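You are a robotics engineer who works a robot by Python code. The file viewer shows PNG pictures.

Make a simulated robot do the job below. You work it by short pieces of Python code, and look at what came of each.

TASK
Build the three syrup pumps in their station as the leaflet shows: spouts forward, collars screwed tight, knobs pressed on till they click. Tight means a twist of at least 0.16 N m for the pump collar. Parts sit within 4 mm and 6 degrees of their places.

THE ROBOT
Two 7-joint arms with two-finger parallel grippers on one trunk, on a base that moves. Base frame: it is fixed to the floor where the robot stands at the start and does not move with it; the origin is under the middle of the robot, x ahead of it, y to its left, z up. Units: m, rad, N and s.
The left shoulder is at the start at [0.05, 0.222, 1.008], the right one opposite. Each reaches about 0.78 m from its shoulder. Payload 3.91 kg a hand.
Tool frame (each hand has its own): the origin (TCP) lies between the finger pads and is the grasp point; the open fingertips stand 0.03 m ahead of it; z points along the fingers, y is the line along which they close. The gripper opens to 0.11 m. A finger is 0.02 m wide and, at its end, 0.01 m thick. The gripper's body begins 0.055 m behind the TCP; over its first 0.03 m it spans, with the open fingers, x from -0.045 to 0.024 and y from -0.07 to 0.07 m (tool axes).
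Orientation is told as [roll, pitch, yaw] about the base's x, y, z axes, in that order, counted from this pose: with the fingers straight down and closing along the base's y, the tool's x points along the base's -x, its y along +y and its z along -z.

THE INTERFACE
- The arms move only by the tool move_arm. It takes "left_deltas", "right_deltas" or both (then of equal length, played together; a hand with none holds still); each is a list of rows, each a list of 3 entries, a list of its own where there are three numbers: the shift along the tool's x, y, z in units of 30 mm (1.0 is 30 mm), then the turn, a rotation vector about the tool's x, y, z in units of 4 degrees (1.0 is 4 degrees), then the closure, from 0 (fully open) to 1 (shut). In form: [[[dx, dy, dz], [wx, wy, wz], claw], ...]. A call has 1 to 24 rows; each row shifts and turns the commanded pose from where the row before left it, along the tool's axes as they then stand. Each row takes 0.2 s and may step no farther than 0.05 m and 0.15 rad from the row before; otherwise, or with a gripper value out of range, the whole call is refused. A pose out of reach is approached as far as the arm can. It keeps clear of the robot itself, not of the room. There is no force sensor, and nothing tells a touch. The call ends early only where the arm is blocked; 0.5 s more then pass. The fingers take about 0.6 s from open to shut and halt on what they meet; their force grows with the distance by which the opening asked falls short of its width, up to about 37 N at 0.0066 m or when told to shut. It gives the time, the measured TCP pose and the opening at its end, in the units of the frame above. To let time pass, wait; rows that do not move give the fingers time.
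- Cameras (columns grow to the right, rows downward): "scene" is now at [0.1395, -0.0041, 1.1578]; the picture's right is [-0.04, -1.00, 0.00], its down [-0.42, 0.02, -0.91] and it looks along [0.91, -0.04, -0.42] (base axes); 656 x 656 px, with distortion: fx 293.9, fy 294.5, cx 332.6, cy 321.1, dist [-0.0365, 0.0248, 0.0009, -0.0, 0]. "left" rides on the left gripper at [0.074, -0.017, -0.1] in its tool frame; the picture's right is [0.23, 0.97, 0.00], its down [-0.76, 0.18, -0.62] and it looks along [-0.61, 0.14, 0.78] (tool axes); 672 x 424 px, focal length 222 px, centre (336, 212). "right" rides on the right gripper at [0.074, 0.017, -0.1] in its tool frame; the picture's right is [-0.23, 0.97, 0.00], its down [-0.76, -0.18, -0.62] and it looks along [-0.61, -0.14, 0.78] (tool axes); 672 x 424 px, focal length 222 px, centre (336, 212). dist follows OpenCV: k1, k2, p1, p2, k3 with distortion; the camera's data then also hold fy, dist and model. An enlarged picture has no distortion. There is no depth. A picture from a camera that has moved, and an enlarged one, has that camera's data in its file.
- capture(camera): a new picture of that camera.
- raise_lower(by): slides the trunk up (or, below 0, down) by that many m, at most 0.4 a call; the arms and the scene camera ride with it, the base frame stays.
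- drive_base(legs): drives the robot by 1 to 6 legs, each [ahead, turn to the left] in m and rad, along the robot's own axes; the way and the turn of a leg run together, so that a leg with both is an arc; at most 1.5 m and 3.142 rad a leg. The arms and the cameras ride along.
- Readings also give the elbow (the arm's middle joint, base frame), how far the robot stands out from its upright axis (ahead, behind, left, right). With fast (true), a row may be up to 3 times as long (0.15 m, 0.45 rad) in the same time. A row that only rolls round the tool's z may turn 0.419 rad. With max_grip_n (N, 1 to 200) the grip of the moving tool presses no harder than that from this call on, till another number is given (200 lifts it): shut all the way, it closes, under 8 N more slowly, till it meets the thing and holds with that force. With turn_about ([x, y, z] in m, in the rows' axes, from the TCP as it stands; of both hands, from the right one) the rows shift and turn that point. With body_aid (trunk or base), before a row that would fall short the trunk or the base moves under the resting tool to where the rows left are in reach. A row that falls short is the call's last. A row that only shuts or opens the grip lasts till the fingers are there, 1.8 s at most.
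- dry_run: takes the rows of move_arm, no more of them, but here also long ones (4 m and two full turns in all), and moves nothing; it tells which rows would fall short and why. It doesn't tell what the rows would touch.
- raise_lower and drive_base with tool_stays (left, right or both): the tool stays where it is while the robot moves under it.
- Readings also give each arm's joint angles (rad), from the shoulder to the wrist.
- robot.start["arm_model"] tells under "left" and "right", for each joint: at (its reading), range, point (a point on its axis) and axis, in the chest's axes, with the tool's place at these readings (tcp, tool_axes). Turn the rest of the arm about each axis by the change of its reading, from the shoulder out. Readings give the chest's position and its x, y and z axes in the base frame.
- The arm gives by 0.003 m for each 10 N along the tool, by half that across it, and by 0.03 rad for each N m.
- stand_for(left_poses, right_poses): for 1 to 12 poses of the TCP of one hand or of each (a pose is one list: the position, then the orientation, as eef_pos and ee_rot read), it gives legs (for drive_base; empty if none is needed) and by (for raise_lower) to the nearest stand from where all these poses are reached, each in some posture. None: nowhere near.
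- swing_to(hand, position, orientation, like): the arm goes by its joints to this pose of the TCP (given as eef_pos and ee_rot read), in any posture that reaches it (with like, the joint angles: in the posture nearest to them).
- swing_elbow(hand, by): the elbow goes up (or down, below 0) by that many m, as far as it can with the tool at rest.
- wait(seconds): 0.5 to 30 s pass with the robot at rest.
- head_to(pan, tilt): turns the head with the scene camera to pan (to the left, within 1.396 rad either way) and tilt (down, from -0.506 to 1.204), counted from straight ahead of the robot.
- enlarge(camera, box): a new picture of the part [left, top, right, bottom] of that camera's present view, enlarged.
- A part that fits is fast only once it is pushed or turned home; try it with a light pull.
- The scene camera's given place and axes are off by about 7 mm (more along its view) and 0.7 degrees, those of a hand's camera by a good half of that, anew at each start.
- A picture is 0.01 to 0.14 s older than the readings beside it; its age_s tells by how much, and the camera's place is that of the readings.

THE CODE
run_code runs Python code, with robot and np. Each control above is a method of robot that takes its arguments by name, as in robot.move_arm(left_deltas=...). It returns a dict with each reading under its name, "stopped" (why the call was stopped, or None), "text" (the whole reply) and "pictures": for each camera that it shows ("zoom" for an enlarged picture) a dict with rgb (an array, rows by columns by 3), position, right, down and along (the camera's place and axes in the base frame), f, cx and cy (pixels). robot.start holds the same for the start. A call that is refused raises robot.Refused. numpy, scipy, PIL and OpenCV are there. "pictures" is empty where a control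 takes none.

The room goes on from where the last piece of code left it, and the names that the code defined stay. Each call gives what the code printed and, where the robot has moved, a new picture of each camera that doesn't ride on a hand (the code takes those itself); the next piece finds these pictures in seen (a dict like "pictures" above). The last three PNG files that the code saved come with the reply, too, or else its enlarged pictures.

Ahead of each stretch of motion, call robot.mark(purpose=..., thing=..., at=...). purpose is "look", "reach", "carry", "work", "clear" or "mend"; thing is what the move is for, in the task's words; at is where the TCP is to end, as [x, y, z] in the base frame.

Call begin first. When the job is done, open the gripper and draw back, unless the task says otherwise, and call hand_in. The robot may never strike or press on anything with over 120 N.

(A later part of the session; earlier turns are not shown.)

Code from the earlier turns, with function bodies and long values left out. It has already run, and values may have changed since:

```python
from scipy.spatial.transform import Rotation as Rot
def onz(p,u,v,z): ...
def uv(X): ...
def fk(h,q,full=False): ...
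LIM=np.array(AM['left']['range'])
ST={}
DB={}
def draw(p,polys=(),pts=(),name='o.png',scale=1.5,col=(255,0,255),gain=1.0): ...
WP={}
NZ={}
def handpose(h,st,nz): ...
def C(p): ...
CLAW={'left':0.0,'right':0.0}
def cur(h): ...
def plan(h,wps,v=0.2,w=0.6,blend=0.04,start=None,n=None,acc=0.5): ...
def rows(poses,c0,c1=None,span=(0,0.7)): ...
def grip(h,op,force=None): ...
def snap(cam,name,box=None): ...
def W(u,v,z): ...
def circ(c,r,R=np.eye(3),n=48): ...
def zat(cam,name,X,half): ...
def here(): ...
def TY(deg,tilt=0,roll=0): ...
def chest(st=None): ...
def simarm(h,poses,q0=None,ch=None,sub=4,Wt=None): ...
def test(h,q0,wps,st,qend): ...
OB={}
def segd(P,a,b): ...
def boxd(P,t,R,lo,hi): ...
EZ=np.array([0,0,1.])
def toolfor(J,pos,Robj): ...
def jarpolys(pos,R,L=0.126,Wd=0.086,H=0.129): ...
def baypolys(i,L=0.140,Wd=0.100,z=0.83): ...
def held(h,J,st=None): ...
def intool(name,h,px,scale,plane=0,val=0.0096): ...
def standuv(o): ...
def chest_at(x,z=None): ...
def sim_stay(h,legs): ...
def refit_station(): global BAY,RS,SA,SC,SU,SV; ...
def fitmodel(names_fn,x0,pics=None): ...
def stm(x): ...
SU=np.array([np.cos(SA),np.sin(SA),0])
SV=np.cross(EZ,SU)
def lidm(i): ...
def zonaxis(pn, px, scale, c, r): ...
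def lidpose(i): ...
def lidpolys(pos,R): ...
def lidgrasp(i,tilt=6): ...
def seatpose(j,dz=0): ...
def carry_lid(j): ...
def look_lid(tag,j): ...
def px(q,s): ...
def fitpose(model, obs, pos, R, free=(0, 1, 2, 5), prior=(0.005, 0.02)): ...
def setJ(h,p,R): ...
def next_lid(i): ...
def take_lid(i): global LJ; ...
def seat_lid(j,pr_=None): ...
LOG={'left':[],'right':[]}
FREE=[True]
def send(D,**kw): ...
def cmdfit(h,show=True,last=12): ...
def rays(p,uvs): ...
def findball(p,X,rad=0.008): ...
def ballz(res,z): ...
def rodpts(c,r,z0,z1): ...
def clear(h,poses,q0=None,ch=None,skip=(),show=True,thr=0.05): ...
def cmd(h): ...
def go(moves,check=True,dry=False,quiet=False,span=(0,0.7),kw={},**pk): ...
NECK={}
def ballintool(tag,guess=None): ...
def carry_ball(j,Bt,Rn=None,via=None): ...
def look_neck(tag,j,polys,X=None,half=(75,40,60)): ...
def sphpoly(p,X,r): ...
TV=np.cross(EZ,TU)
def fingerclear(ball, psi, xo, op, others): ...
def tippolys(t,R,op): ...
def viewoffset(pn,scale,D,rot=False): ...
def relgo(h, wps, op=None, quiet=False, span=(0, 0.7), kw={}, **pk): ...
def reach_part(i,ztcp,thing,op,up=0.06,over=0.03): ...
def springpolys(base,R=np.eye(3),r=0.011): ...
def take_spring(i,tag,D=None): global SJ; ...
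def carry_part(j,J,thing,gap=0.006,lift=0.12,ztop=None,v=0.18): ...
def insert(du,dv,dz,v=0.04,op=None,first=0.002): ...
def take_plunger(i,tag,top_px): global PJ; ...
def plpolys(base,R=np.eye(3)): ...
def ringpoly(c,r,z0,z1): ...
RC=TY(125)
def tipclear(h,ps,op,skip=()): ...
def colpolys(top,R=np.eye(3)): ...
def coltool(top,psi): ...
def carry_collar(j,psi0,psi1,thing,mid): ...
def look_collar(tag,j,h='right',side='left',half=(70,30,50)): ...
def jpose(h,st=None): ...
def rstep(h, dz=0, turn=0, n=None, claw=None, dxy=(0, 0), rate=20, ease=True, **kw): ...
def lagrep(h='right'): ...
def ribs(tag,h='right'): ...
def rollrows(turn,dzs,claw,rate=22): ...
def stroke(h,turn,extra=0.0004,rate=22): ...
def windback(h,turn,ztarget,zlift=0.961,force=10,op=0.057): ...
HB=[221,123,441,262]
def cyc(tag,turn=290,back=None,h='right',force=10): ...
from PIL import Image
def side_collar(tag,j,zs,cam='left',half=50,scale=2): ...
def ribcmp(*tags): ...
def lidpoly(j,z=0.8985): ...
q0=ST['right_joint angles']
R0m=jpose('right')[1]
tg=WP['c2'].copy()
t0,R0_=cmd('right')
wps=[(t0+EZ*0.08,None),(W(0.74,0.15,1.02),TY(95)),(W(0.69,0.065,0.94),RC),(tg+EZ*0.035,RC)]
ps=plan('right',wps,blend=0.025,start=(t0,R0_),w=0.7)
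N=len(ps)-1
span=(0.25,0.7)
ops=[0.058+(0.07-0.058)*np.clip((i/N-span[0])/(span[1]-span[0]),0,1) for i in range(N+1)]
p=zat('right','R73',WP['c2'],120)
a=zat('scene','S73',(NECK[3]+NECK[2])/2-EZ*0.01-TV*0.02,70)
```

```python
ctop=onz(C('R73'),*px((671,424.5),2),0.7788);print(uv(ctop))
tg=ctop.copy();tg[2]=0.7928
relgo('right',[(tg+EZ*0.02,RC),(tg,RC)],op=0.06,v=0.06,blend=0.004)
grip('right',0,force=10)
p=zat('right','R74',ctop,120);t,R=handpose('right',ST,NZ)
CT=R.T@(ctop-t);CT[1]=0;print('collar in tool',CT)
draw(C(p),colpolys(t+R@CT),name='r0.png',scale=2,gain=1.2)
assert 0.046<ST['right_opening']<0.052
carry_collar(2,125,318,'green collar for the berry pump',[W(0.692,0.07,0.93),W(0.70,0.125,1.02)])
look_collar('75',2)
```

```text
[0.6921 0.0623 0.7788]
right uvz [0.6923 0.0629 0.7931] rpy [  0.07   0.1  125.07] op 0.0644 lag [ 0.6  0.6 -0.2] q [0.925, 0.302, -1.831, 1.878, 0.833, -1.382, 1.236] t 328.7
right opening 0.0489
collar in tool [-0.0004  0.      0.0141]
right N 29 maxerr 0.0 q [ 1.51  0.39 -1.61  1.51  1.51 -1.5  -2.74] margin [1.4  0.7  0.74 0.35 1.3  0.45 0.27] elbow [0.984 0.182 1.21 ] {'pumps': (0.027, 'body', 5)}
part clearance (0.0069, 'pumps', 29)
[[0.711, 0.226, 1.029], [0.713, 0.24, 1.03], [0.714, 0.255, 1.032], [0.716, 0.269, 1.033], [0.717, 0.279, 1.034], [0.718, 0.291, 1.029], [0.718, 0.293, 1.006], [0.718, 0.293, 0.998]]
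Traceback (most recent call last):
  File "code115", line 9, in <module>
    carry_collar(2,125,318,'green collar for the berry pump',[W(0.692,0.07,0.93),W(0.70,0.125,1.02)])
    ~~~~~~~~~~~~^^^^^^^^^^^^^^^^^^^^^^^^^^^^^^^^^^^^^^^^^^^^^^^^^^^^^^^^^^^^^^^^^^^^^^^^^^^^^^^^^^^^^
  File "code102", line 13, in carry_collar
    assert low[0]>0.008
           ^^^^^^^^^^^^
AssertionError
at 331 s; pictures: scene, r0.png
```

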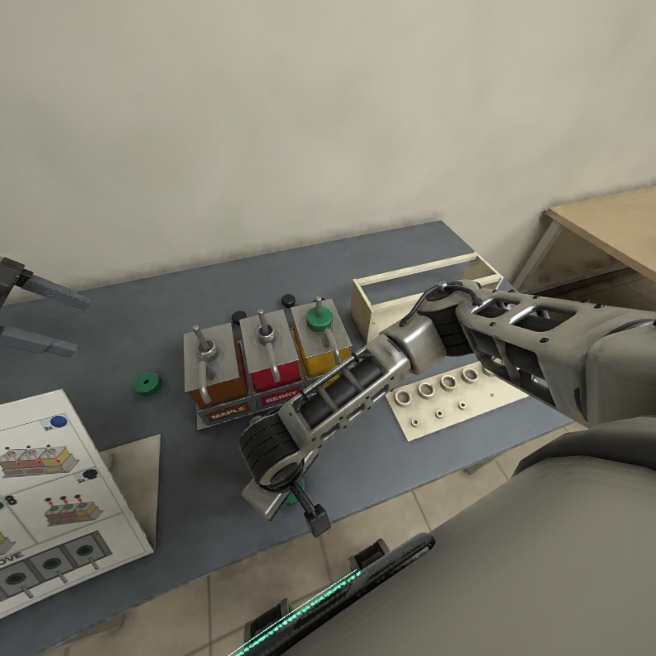

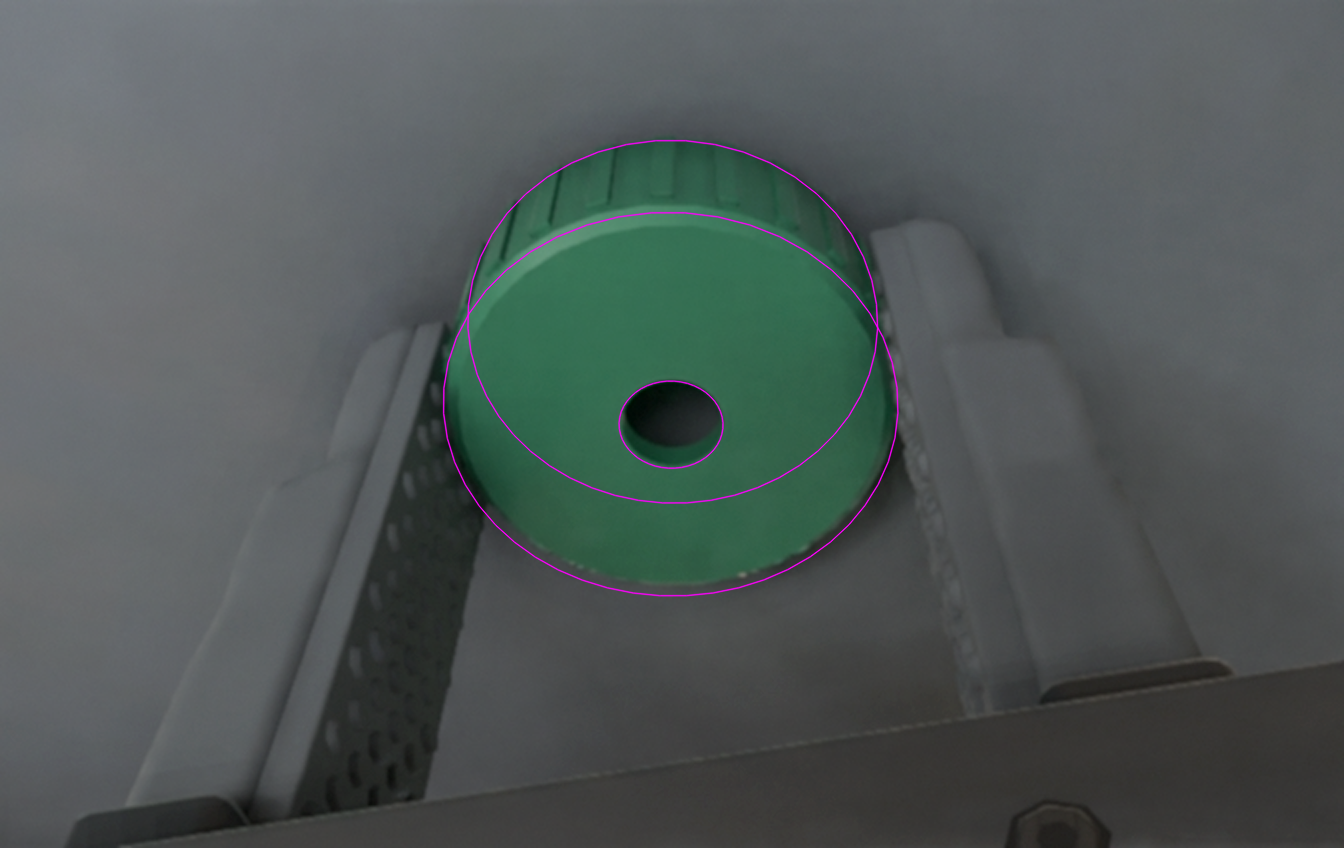

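```python
def carry_collar(j,psi0,psi1,thing,mid,h='right'):
    t0,R0_=cmd(h);tb,Rb=coltool(NECK[j]+EZ*(0.0532+0.004+0.004),psi1)
    robot.mark(purpose='carry',thing=thing,at=coltool(NECK[j]+EZ*0.0157,psi1)[0].tolist())
    f=lambda a:TY(psi0+(psi1-psi0)*a)
    wps=[(t0+EZ*0.03,None),(mid[0],f(0.25)),(mid[1],f(0.52)),(np.array([tb[0],tb[1],1.035]),Rb),(tb,Rb)]
    ps_=plan(h,wps,blend=0.022,start=(t0,R0_),w=0.7);clear(h,ps_)
    low=min([(round(float(boxd(Pn,t,R,[-0.025,-0.04,0.0],[0.025,0.04,0.033])),4),n,i) for i,(t,R) in enumerate(ps_[:-1]) for n,Pn in OB.items() if n!='rod%d'%j]);print('part clearance',low)
    assert low[0]>0.008
    return go({h:(wps,None)},blend=0.022,w=0.7)
carry_collar(2,125,318,'green collar for the berry pump',[W(0.692,0.07,0.93),W(0.70,0.125,1.02)])
look_collar('75',2)
```

```text
right N 29 maxerr 0.0 q [ 1.51  0.39 -1.61  1.51  1.51 -1.5  -2.74] margin [1.4  0.7  0.74 0.35 1.3  0.45 0.27] elbow [0.984 0.182 1.21 ] {'pumps': (0.027, 'body', 5)}
part clearance (0.0148, 'pumps', 28)
right uvz [0.7167 0.2938 0.9984] rpy [ -0.16   0.02 -42.1 ] op 0.0489 elbow [0.981 0.181 1.208] q [1.492, 0.386, -1.602, 1.506, 1.504, -1.504, -2.74] t 337.2
collar top [0.7173 0.2938 0.984 ] rod [0.7186 0.293  0.9759] d [-1.3  0.8  8.1]
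at 337 s; pictures: scene, r.png, z1.png, l.png
```

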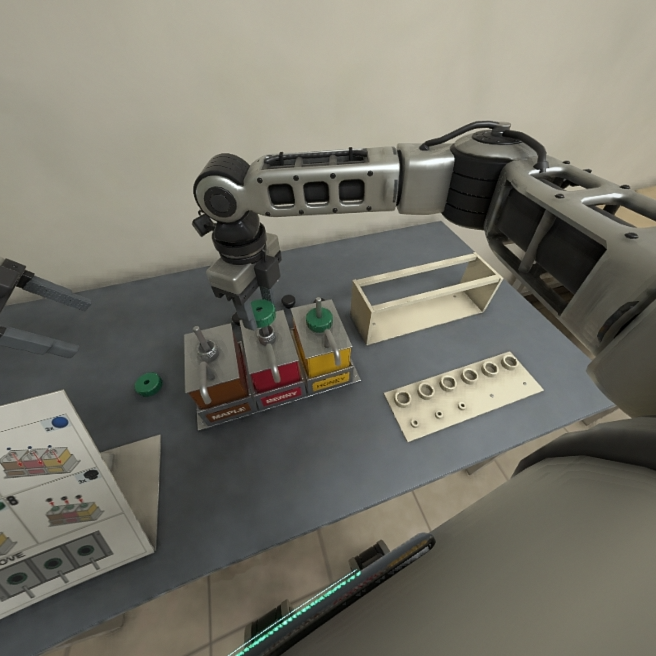

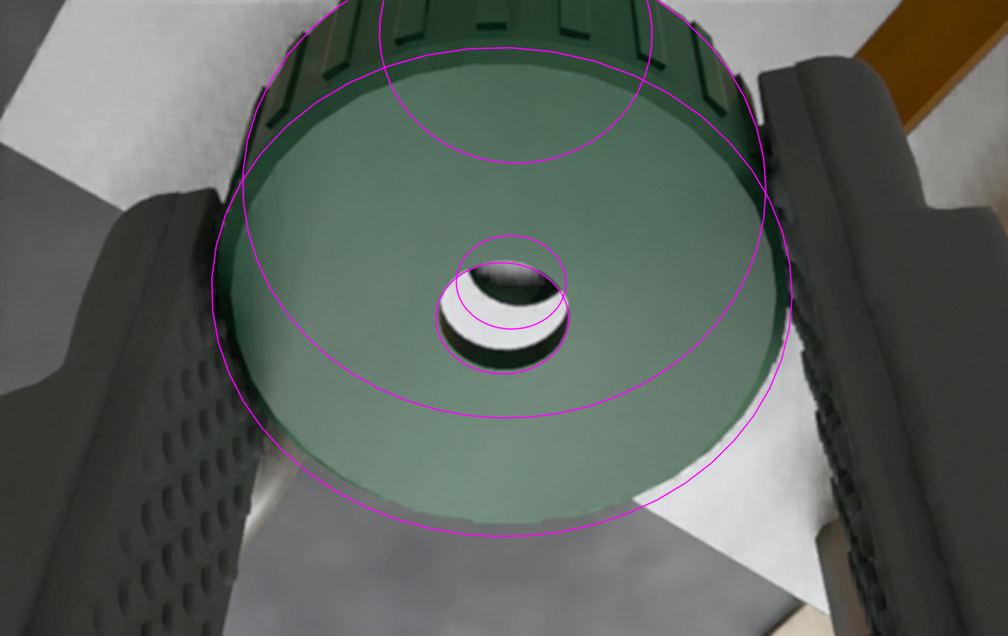

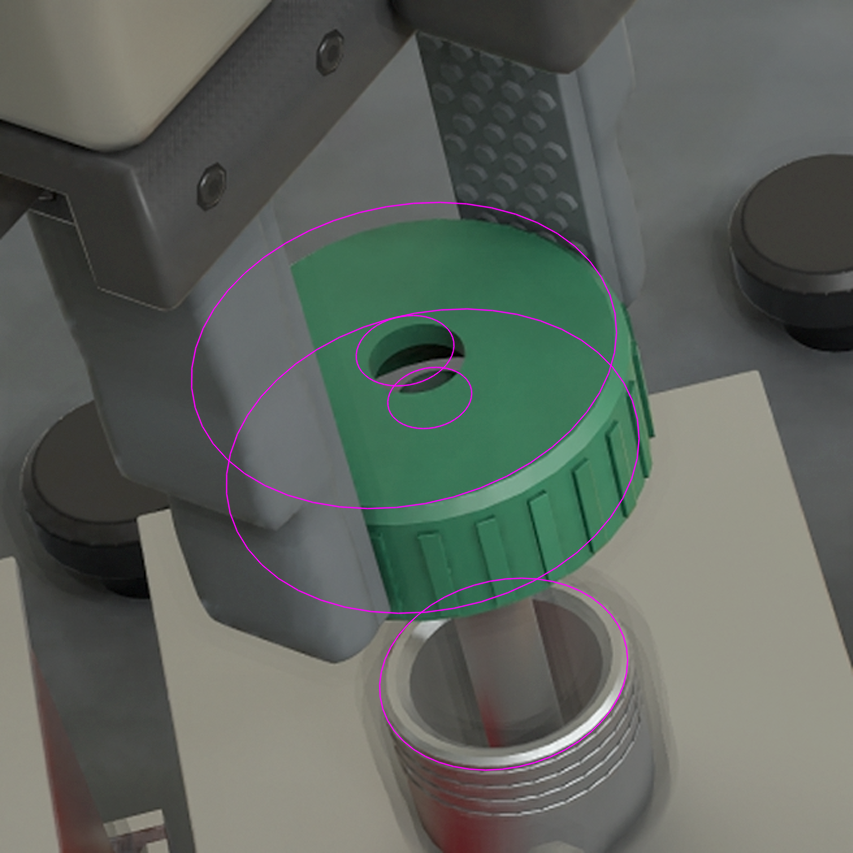

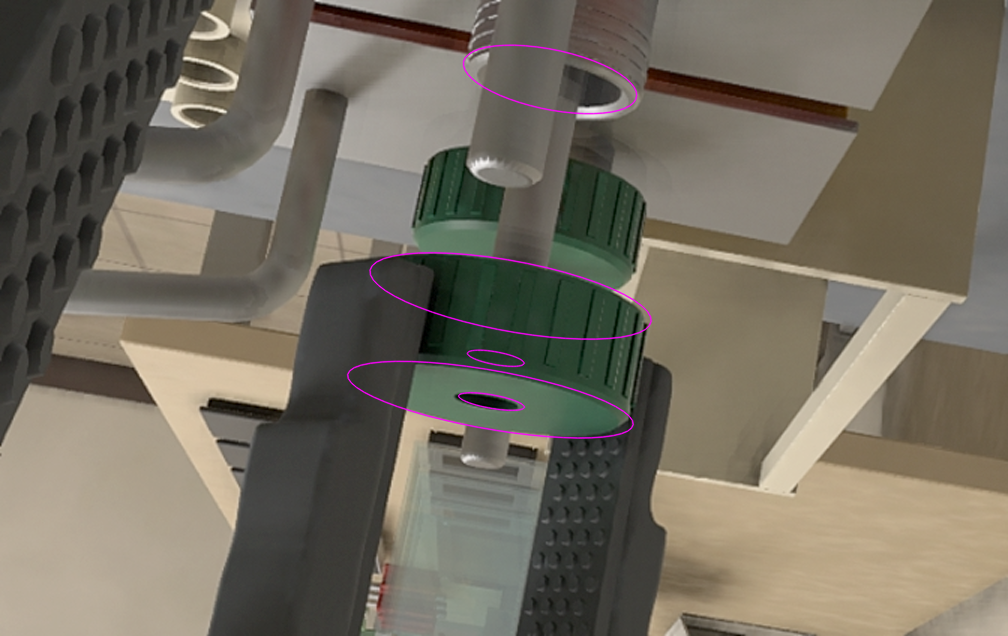

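```python
def seat_collar(j,d1,d2,h='right',push=0.0025):
    FREE[0]=False
    t,R=handpose(h,ST,NZ);dz=(t+R@CT)[2]-(NECK[j][2]+0.0157-push)
    t,R=cur(h);a=SU*d1[0]+SV*d1[1];b=SU*d2[0]+SV*d2[1]
    send({h:rows(plan(h,[(t+a-EZ*0.002,R),(t+a-EZ*0.012,R),(t+b-EZ*(dz-0.01),R),(t+b-EZ*dz,R)],start=(t,R),v=0.04,blend=0.001),CLAW[h])})
    return lagrep(h)
seat_collar(2,(0.0007,0.0007),(0.0007,0.0))
a=snap('right','R76a',HB);side_collar('L76',2,[0.0157])
```

```text
uvz [0.7187 0.293  0.9533] psi [ -0.1    0.11 -42.19] lag mm [-0.1 -0.3  3.3] rot lag mrad [ 1.3  2.  -5. ] op 0.0486 q [1.431, 0.374, -1.66, 1.473, 1.456, -1.417, -2.749] t 339.2
at 339 s; pictures: scene, L76.png
```

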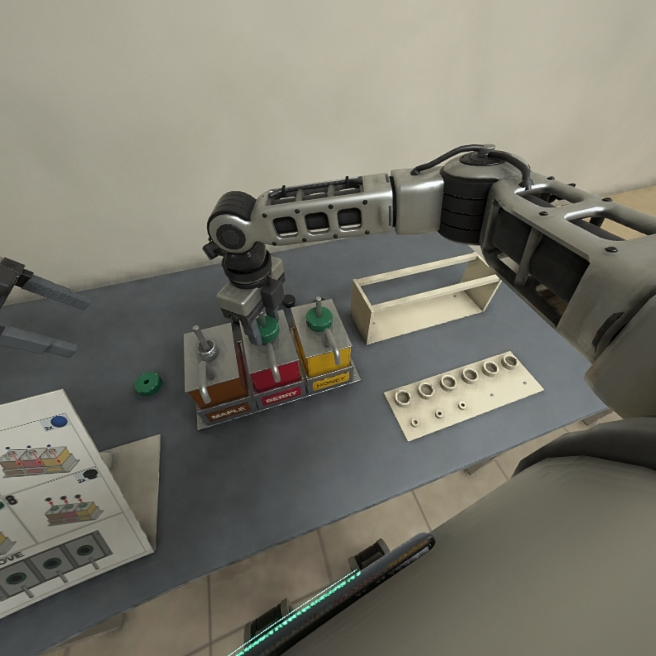

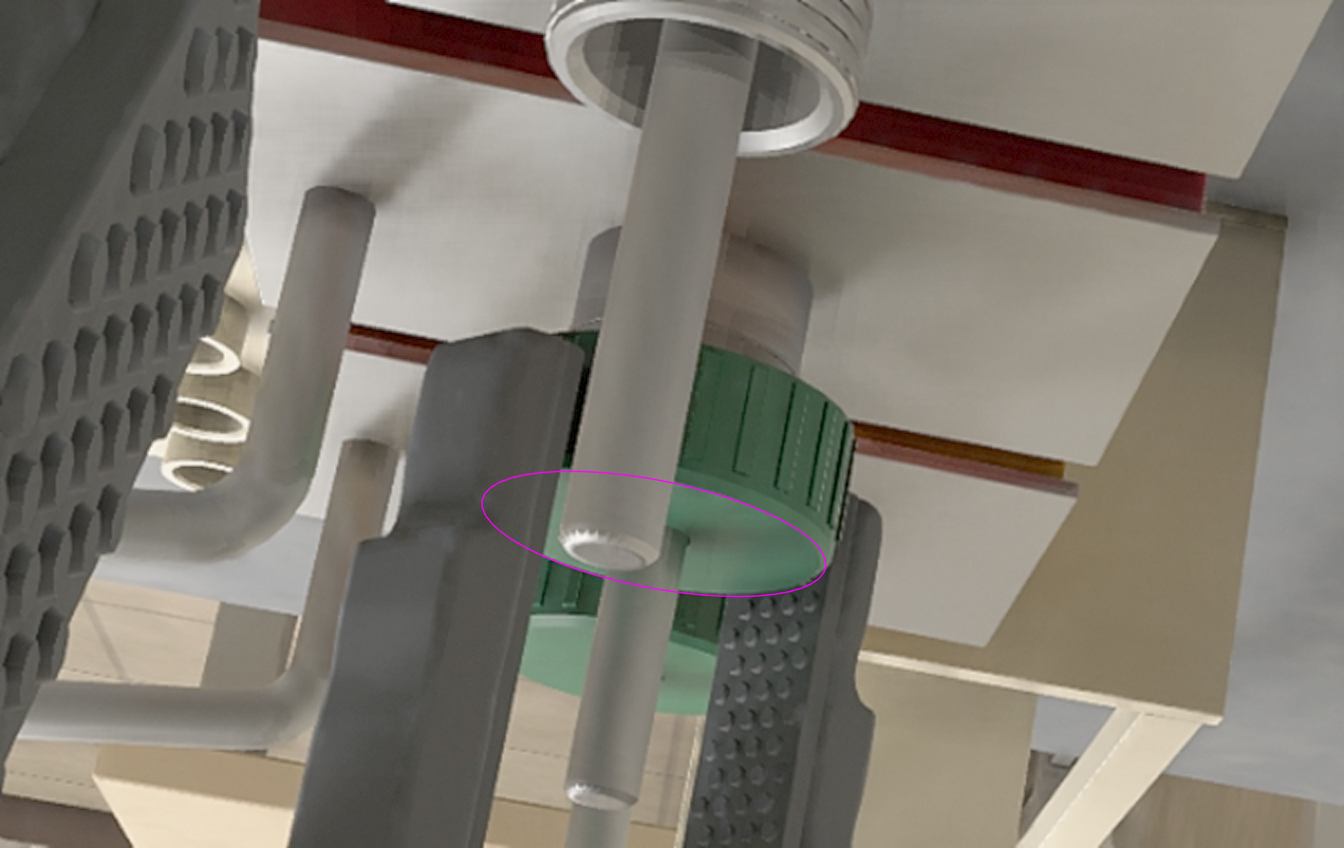

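```python
robot.mark(purpose='work',thing='screw the collar on the berry pump',at=list(map(float,NECK[2]+EZ*0.021)))
z0=jpose('right')[0][2]
stroke('right',293,extra=-0.0018);d=z0-jpose('right')[0][2];print('descent',d)
a=snap('right','R76b',HB)
assert d>0.0012
cyc('R77',300);cyc('R78',300)
side_collar('L78',2,[0.0157-893/360*0.003]);ribcmp('R78a','R78b')
```

```text
uvz [0.7177 0.2943 0.9503] psi [ 0.09  0.16 24.7 ] lag mm [-1.1  1.   1. ] rot lag mrad [ 1.9  2.2 -6.9] op 0.0484 q [1.236, 0.367, -1.388, 1.475, 1.255, -1.595, 2.328] t 342.6
descent 0.0029905879829147386
uvz [0.7181 0.2937 0.9504] psi [ -0.21  -0.07 -35.07] lag mm [-0.7  0.3  0.1] rot lag mrad [-2.1  3.  -2.7] op 0.0573 q [1.415, 0.374, -1.649, 1.47, 1.443, -1.422, -2.876] t 346.8
uvz [0.7183 0.2939 0.9474] psi [-0.04  0.12 24.87] lag mm [-0.4  0.6  0. ] rot lag mrad [-0.2  1.9 -3.9] op 0.0482 q [1.215, 0.363, -1.367, 1.473, 1.236, -1.607, 2.32] t 351.2
descent mm 3.0
uvz [0.7188 0.2935 0.9473] psi [ -0.01  -0.04 -34.87] lag mm [ 0.1  0.1 -0.1] rot lag mrad [-0.8 -0.3  0.5] op 0.0573 q [1.401, 0.374, -1.639, 1.471, 1.426, -1.428, -2.878] t 355.3
uvz [0.7185 0.2926 0.9447] psi [-0.15  0.04 25.17] lag mm [-0.3 -0.8  0.2] rot lag mrad [-2.4  1.   1.1] op 0.0483 q [1.19, 0.358, -1.337, 1.471, 1.21, -1.627, 2.307] t 360.3
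descent mm 2.96
at 360 s; pictures: scene, L78.png, ribs.png
```

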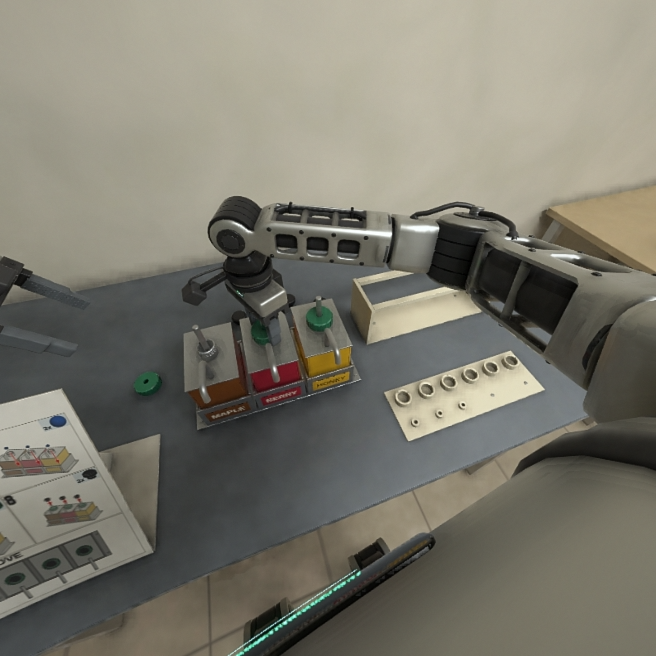

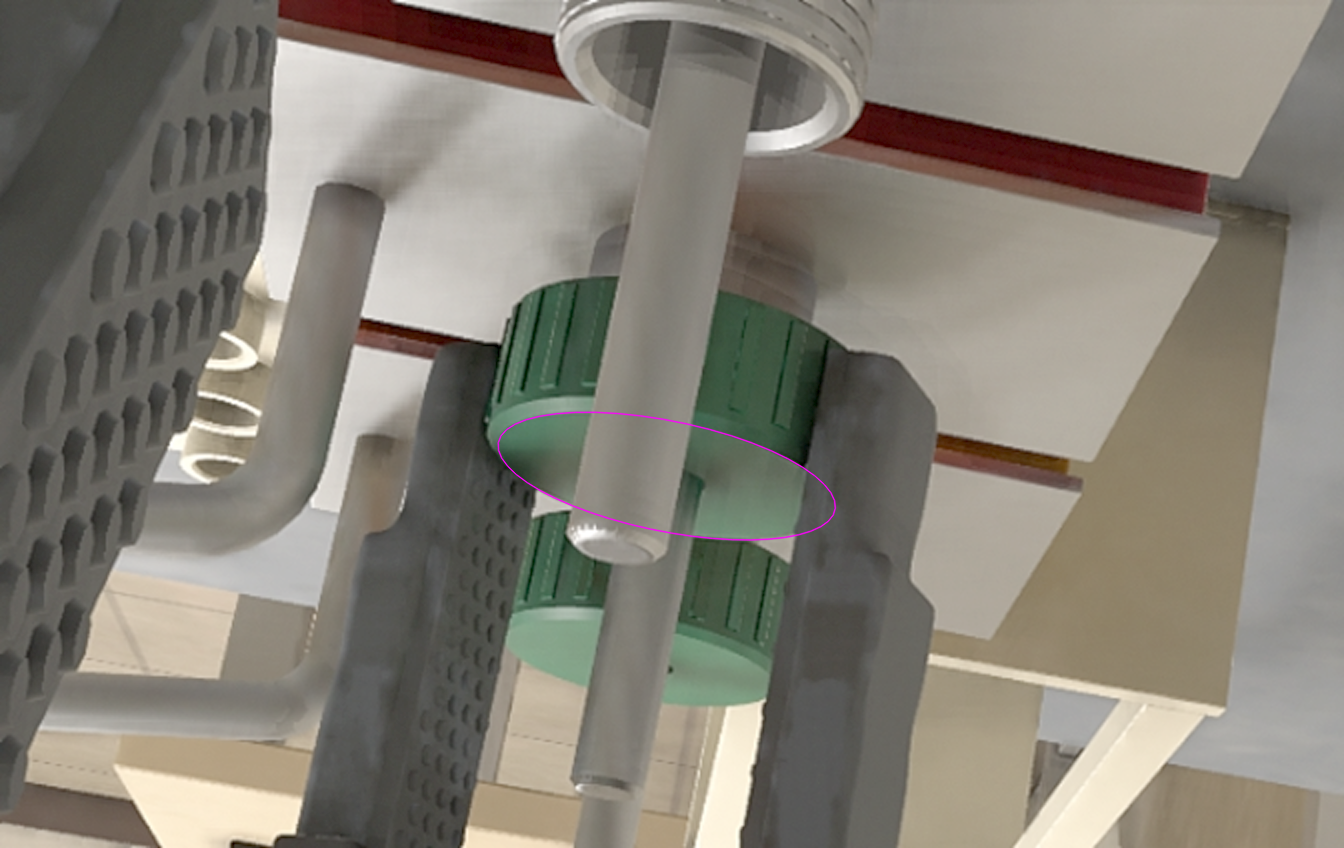

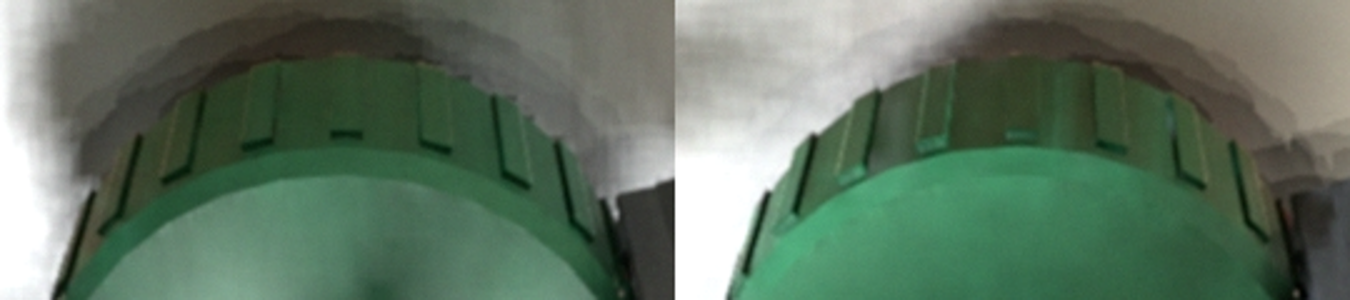

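```python
def lastcyc(tag,turn,h='right',force=10,dz=0.0015,back=None):
    z=jpose(h)[0][2]
    windback(h,turn if back is None else back,z,force=force)
    a=snap(h,tag+'a',HB);lagrep(h)
    send({h:rollrows(turn,lambda s:min(1,s*1.3)*dz,1.0,20)});r=lagrep(h)
    b=snap(h,tag+'b',HB);return r
lastcyc('R79',220)
side_collar('L79',2,[0.0072]);ribcmp('R79a','R79b')
```

```text
uvz [0.7182 0.2933 0.9449] psi [  -0.25    0.1  -115.04] lag mm [-0.5 -0.   0.1] rot lag mrad [ 4.3 -0.3 -2.6] op 0.0573 q [1.354, 0.377, -1.578, 1.473, 1.375, -1.461, -1.484] t 364.2
uvz [0.7182 0.2936 0.9448] psi [  -0.24    0.11 -115.07] lag mm [-0.5  0.2 -0. ] rot lag mrad [ 4.2 -0.5 -3.1] op 0.0493 q [1.354, 0.377, -1.578, 1.471, 1.375, -1.461, -1.485] t 365.2
uvz [0.7179 0.2935 0.944 ] psi [-0.04  0.09 25.31] lag mm [-0.8  0.1  0.8] rot lag mrad [-0.6  1.2  3.5] op 0.0493 q [1.159, 0.351, -1.299, 1.466, 1.175, -1.644, 2.29] t 368.0
at 368 s; pictures: scene, L79.png, ribs.png
```

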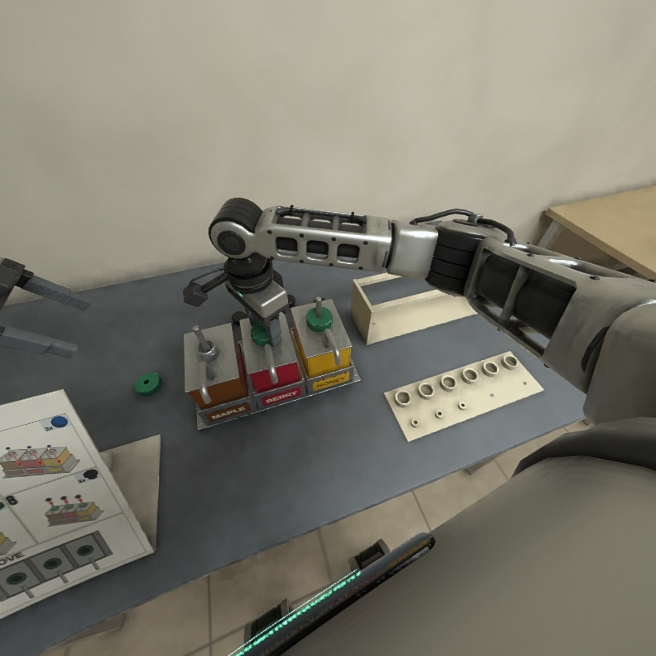

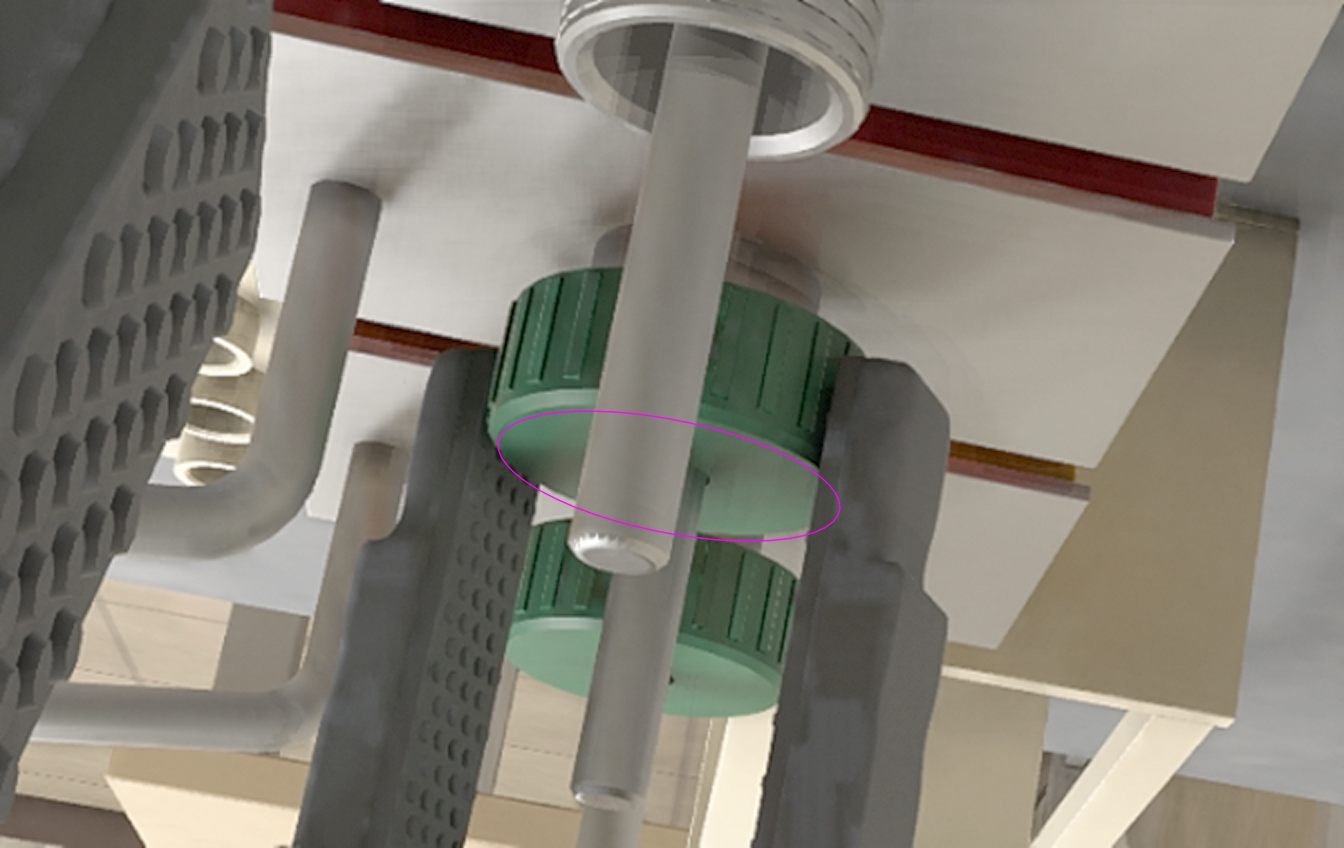

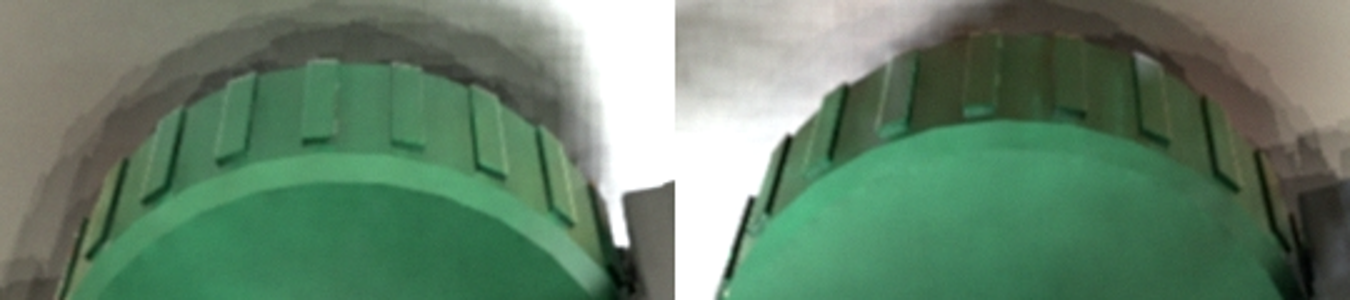

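```python
s0=zat('scene','S80a',NECK[2]-TV*0.02,45)
Ra=jpose('right')[1];qa=np.array(ST['right_joint angles'])
rstep('right',0,turn=7,n=2);lagrep()
print('turned deg',np.degrees(Rot.from_matrix(jpose('right')[1]@Ra.T).as_rotvec()).round(2),np.array(ST['right_joint angles'])-qa)
snap('right','R80',HB);ribcmp('R79b','R80')
s1=zat('scene','S80b',NECK[2]-TV*0.02,45)
draw(C(s0),[lidpoly(2)],name='z0.png',scale=1.3,gain=1.2);draw(C(s1),[lidpoly(2)],name='z1.png',scale=1.3,gain=1.2)
```

```text
uvz [0.7194 0.2932 0.9437] psi [ 0.   -0.02 18.36] lag mm [ 0.8 -0.2  0.4] rot lag mrad [-0.5 -0.9  4.5] op 0.0486 q [1.147, 0.349, -1.283, 1.466, 1.161, -1.655, 2.407] t 368.8
turned deg [ 0.   -0.12 -6.94] [-0.012 -0.002  0.016  0.    -0.014 -0.011  0.117]
at 369 s; pictures: scene, ribs.png, z0.png, z1.png
```

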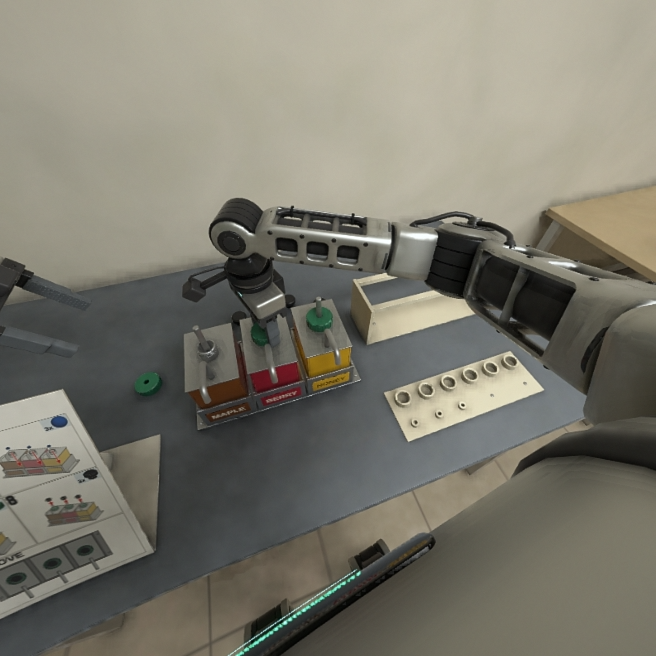

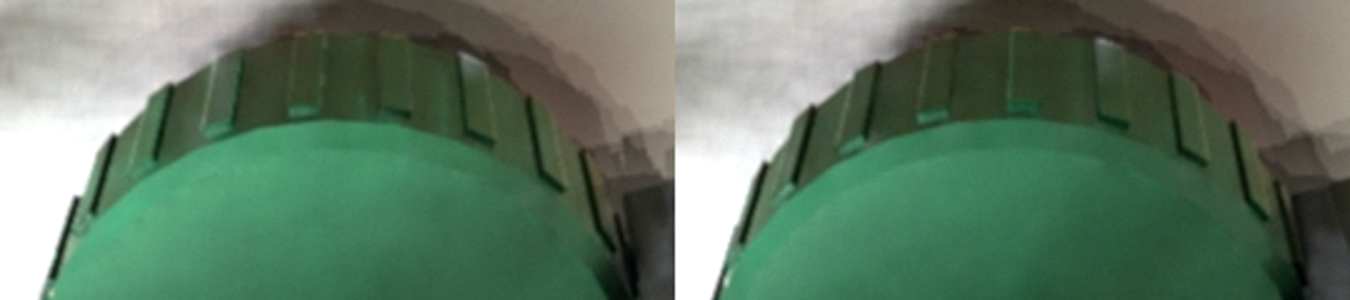

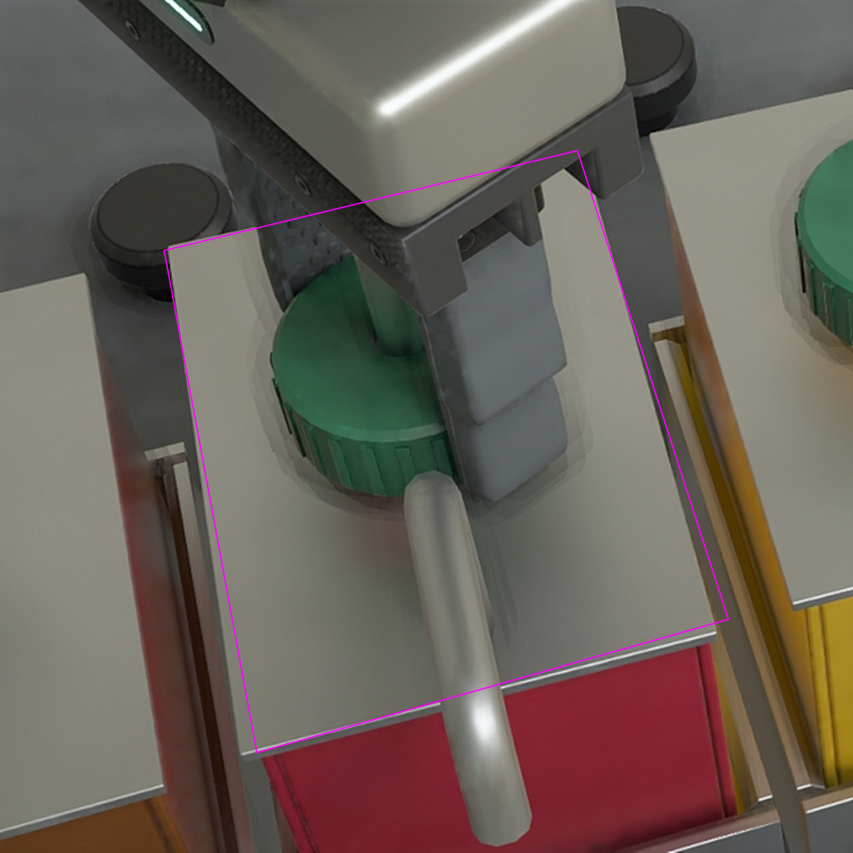

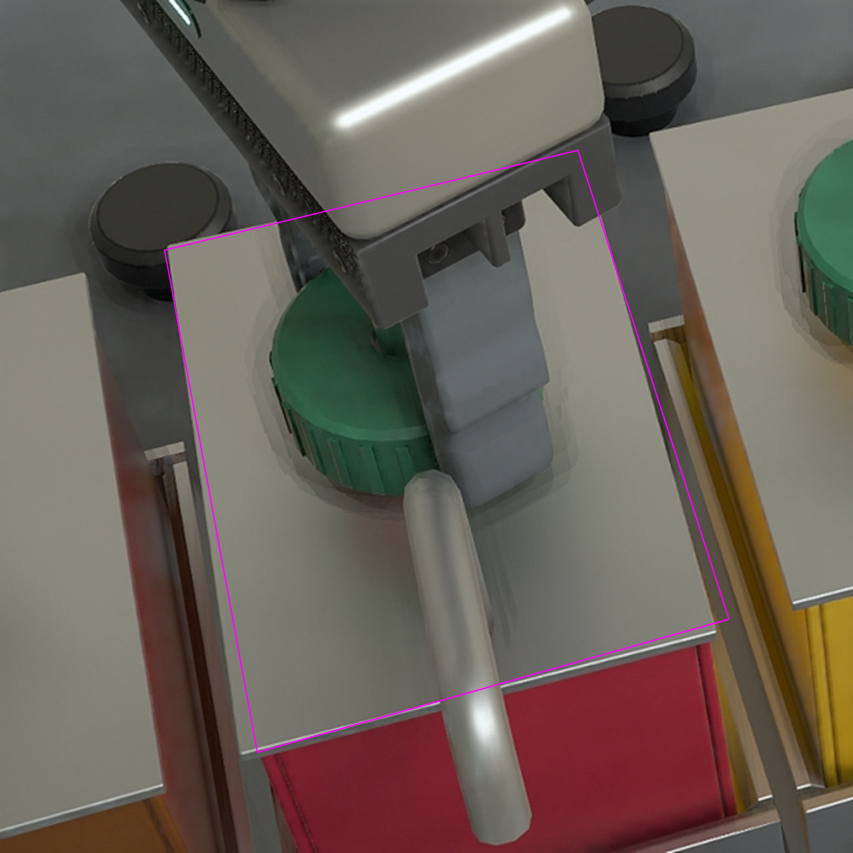

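```python
q0=np.array(ST['right_joint angles']);R0m=jpose('right')[1]
t0,R0_=cmd('right')
robot.mark(purpose='clear',thing='collar of the berry pump',at=list(map(float,t0+EZ*0.1)))
FREE[0]=True
grip('right',0.056);lagrep()
print('spring-forward mrad',(Rot.from_matrix(jpose('right')[1]@R0m.T).as_rotvec()*1000).round(1),np.array(ST['right_joint angles'])-q0)
OB['col2']=rodpts(NECK[2],0.025,0.91,0.93)
print(LIM);print({k:v for k,v in ST.items() if k not in('text','pictures')})
```

```text
right opening 0.0563
uvz [0.7194 0.2933 0.9439] psi [ 0.03  0.02 17.77] lag mm [ 0.7 -0.   0.6] rot lag mrad [ 0.1 -0.2 -5.5] op 0.0563 q [1.147, 0.349, -1.281, 1.466, 1.161, -1.655, 2.416] t 369.3
spring-forward mrad [  0.8   0.5 -10.4] [0.    0.    0.002 0.    0.    0.    0.009]
[[-1.1519  2.9671]
 [-0.4014  2.5656]
 [-2.5656  2.5656]
 [ 0.0349  2.5133]
 [-2.8623  2.8623]
 [-2.0071  2.0071]
 [-3.002   3.002 ]]
{'taken': '', 'stopped': None, 'left_eef_pos': [0.9153, -0.285, 1.0297], 'left_ee_rot': [0.0, -0.612, -0.714], 'right_eef_pos': [1.107, -0.4898, 0.9445], 'right_ee_rot': [0.001, 0.0, -0.403], 't': 369.3, 'left_opening': 0.0849, 'left_joint angles': [1.33, 0.757, -1.304, 1.194, 1.962, -1.426, -1.312], 'left_elbow': [0.5998, -0.3841, 1.1804], 'right_opening': 0.0563, 'right_joint angles': [1.147, 0.349, -1.281, 1.466, 1.161, -1.655, 2.416], 'right_elbow': [1.2131, -0.7542, 1.1143], 'trunk travel left (down, up)': [-0.472, 0.011], 'robot x, y, heading': [0.7852, -0.8448, 0.972], 'stands out': [0.598, 0.293, 0.478, 0.374], 'chest position': [0.7835, -0.8425, 1.2295], 'chest axes': [[0.5649, 0.8252, 0.0], [-0.8252, 0.5649, 0.0], [0.0, 0.0, 1.0]], 'head pan, tilt': [-0.449, 0.85], 'stopped in leg 2': "the robot was blocked (the scanner: something stands in the base's way); the commanded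 pose is now the measured one", "right joints allow a turn about the tool's z of": [0.873, -5.411], "left joints allow a turn about the tool's z of": [1.745, -4.712], 'stopped in leg 5': "the robot was blocked (the scanner: something stands in the base's way); the commanded pose is now the measured one"}
at 369 s; pictures: scene
```

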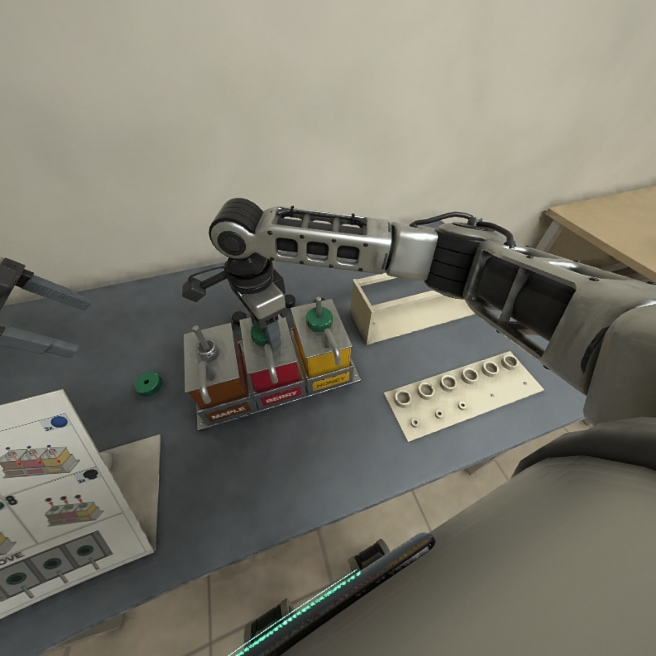

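```python
OBs=dict(OB);OB.pop('lefthand',None)
print('scene cam',uv(C(snap('scene','tmp81'))['position']))
c,Cx=chest();print('shoulder',uv(c+Cx@fk('left',ST['left_joint angles'],True)[2][1]))
def ext(hd): return 0.164*abs(np.sin(hd))+0.192*abs(np.cos(hd))
KN={j:WP['k%d'%j].copy() for j in (1,2,3)}
def tryB(u,hd,dzc,psiK=0,tilt=0,show=False,q0=None):
    x=np.array([u,-ext(np.radians(hd))-0.008,np.radians(hd)]);ch=chest_at(x,1.228+dzc)
    t,R=cur('left');q=np.array(ST['left_joint angles']);x0=here()
    for s in np.linspace(0,1,12)[1:]:
        q=simarm('left',[(t,R),(t,R)],q,chest_at(x0+(x-x0)*s,1.228+dzc*s),sub=2)[-1][0]
    res={}
    def seg(name,wps,st,q,skip=()):
        ps=plan('left',wps,blend=0.025,start=st,w=0.7)
        o=simarm('left',ps,q,ch,sub=2);best=(9,)
        for i,((qq,pts,err),(t,R)) in enumerate(zip(o,ps[1:])):
            for n,Pn in OB.items():
                if n in skip: continue
                ds={'upper':segd(Pn,pts[1],pts[3])-0.06,'elbow':segd(Pn,pts[3],pts[3])-0.075,'fore':segd(Pn,pts[3],pts[5])-0.05,'wrist':segd(Pn,pts[5],t-R[:,2]*0.16)-0.055}
                k=min(ds,key=ds.get)
                if ds[k]<best[0]: best=(round(float(ds[k]),3),n,k)
        Q=np.array([a[0] for a in o]);mg=np.minimum(Q-LIM[:,0],LIM[:,1]-Q).min(0)
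        res[name]=(round(max(a[2] for a in o),4),best,round(float(mg.min()),2),int(mg.argmin())+1,'q4',round(float(Q[-1][3]),2),'elb',uv(o[-1][1][3]).round(2).tolist())
        return ps[-1],Q[-1]
    g=WP['c3'].copy();g[2]=0.7928
    st,q=seg('c3',[(g+EZ*0.12,TY(0)),(g,TY(0))],(t,R),q)
    n1=NECK[1]
    st,q=seg('p1',[(g+EZ*0.24,TY(70)),(n1+EZ*0.11,TY(150)),(n1+EZ*0.11,TY(215)),(n1+EZ*0.03,TY(215))],st,q)
    st,q=seg('turn',[(n1+EZ*0.025,TY(a)) for a in (115,15,-85)],st,q)
    for j in (1,2,3):
        g=KN[j].copy();g[2]=0.80;Rk=TY(psiK,tilt)
        st,q=seg('k%d'%j,[(st[0]*[1,1,0]+EZ*1.05,st[1]),(g*[1,1,0]+EZ*0.98,Rk),(g,Rk)],st,q)
        st,q=seg('r%d'%j,[(g*[1,1,0]+EZ*0.98,Rk),(NECK[j]+EZ*0.12,Rk),(NECK[j]+EZ*0.06,Rk)],st,q)
    if show:
        for k,v in res.items(): print('  ',k,v)
    return res
for u,hd,dzc in [(0.80,35,-0.1),(0.80,35,-0.05),(0.78,25,-0.05),(0.82,30,-0.08)]:
    print(u,hd,dzc);tryB(u,hd,dzc,show=True)
```

```text
scene cam [ 0.723  -0.0658  1.3457]
shoulder [ 0.4798 -0.1608  1.2295]
0.8 35 -0.1
   c3 (np.float64(0.0), (0.009, 'leaflet', 'fore'), 0.29, 6, 'q4', 1.18, 'elb', [0.47, 0.13, 1.15])
   p1 (np.float64(0.0), (0.011, 'leaflet', 'fore'), 0.0, 2, 'q4', 1.97, 'elb', [0.54, 0.09, 1.33])
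   turn (np.float64(0.0), (0.075, 'rod1', 'wrist'), 0.14, 2, 'q4', 1.97, 'elb', [0.45, 0.06, 1.21])
   k1 (np.float64(0.0), (0.019, 'rod1', 'fore'), 0.28, 2, 'q4', 0.86, 'elb', [0.59, 0.22, 1.08])
   r1 (np.float64(0.0), (0.024, 'rod1', 'fore'), 0.23, 2, 'q4', 1.96, 'elb', [0.46, 0.06, 1.24])
   k2 (np.float64(0.0), (-0.013, 'rod2', 'fore'), 0.03, 6, 'q4', 0.6, 'elb', [0.7, 0.23, 1.02])
   r2 (np.float64(0.0), (-0.01, 'rod2', 'fore'), 0.0, 1, 'q4', 2.02, 'elb', [0.49, 0.14, 1.09])
   k3 (np.float64(0.0294), (0.012, 'leaflet', 'elbow'), 0.0, 1, 'q4', 1.13, 'elb', [0.74, 0.24, 1.19])
   r3 (np.float64(0.0254), (0.059, 'rack', 'wrist'), 0.0, 1, 'q4', 1.96, 'elb', [0.62, 0.15, 1.33])
0.8 35 -0.05
   c3 (np.float64(0.0), (0.033, 'leaflet', 'fore'), 0.26, 3, 'q4', 1.06, 'elb', [0.5, 0.16, 1.19])
   p1 (np.float64(0.0), (0.035, 'leaflet', 'fore'), 0.0, 2, 'q4', 1.97, 'elb', [0.59, 0.13, 1.38])
   turn (np.float64(0.0), (0.075, 'rod1', 'wrist'), 0.18, 2, 'q4', 1.96, 'elb', [0.47, 0.09, 1.28])
   k1 (np.float64(0.0), (0.03, 'rod1', 'fore'), 0.27, 2, 'q4', 0.7, 'elb', [0.61, 0.22, 1.09])
   r1 (np.float64(0.0), (0.035, 'rod1', 'fore'), 0.23, 2, 'q4', 1.97, 'elb', [0.48, 0.08, 1.32])
   k2 (np.float64(0.0), (0.025, 'rod2', 'fore'), 0.16, 6, 'q4', 0.27, 'elb', [0.74, 0.23, 1.07])
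   r2 (np.float64(0.0), (0.017, 'leaflet', 'elbow'), 0.01, 6, 'q4', 2.04, 'elb', [0.5, 0.13, 1.09])
   k3 (np.float64(0.1319), (0.017, 'leaflet', 'elbow'), 0.0, 1, 'q4', 1.33, 'elb', [0.74, 0.24, 1.24])
   r3 (np.float64(0.0556), (0.059, 'rack', 'wrist'), 0.0, 2, 'q4', 1.98, 'elb', [0.7, 0.16, 1.4])
0.78 25 -0.05
   c3 (np.float64(0.0), (0.029, 'leaflet', 'fore'), 0.11, 2, 'q4', 1.1, 'elb', [0.5, 0.15, 1.18])
   p1 (np.float64(0.0059), (0.032, 'leaflet', 'fore'), 0.0, 2, 'q4', 2.02, 'elb', [0.49, 0.09, 1.31])
   turn (np.float64(0.0), (0.075, 'rod1', 'wrist'), 0.12, 2, 'q4', 2.02, 'elb', [0.46, 0.07, 1.24])
   k1 (np.float64(0.0), (0.071, 'rod1', 'fore'), 0.06, 2, 'q4', 0.88, 'elb', [0.62, 0.25, 1.16])
   r1 (np.float64(0.0), (0.075, 'rod1', 'fore'), 0.05, 2, 'q4', 2.03, 'elb', [0.46, 0.06, 1.27])
   k2 (np.float64(0.0), (0.045, 'rod2', 'fore'), 0.05, 2, 'q4', 0.69, 'elb', [0.69, 0.26, 1.1])
   r2 (np.float64(0.0), (0.051, 'rod2', 'fore'), 0.29, 2, 'q4', 2.12, 'elb', [0.5, 0.13, 1.27])
   k3 (np.float64(0.0), (0.04, 'rod2', 'fore'), 0.29, 2, 'q4', 0.92, 'elb', [0.7, 0.25, 1.09])
   r3 (np.float64(0.0), (0.044, 'rod2', 'fore'), 0.38, 6, 'q4', 2.08, 'elb', [0.56, 0.2, 1.24])
0.82 30 -0.08
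   c3 (np.float64(0.0), (0.012, 'leaflet', 'fore'), 0.25, 2, 'q4', 1.03, 'elb', [0.51, 0.14, 1.15])
   p1 (np.float64(0.0), (0.015, 'leaflet', 'fore'), 0.0, 2, 'q4', 1.96, 'elb', [0.53, 0.07, 1.31])
   turn (np.float64(0.0), (0.075, 'rod1', 'wrist'), 0.13, 2, 'q4', 1.96, 'elb', [0.47, 0.05, 1.21])
   k1 (np.float64(0.0), (0.053, 'rod1', 'fore'), 0.13, 2, 'q4', 0.85, 'elb', [0.62, 0.23, 1.13])
   r1 (np.float64(0.0), (0.057, 'rod1', 'fore'), 0.11, 2, 'q4', 1.95, 'elb', [0.48, 0.04, 1.24])
   k2 (np.float64(0.0), (0.019, 'rod2', 'fore'), 0.11, 2, 'q4', 0.71, 'elb', [0.69, 0.24, 1.07])
   r2 (np.float64(0.0), (0.024, 'rod2', 'fore'), 0.28, 6, 'q4', 2.07, 'elb', [0.51, 0.11, 1.25])
   k3 (np.float64(0.0), (0.01, 'rod2', 'fore'), 0.21, 6, 'q4', 0.97, 'elb', [0.7, 0.24, 1.05])
   r3 (np.float64(0.0), (0.014, 'rod2', 'fore'), 0.2, 6, 'q4', 2.05, 'elb', [0.56, 0.18, 1.23])
at 369 s; pictures: none, as the robot has not moved
```

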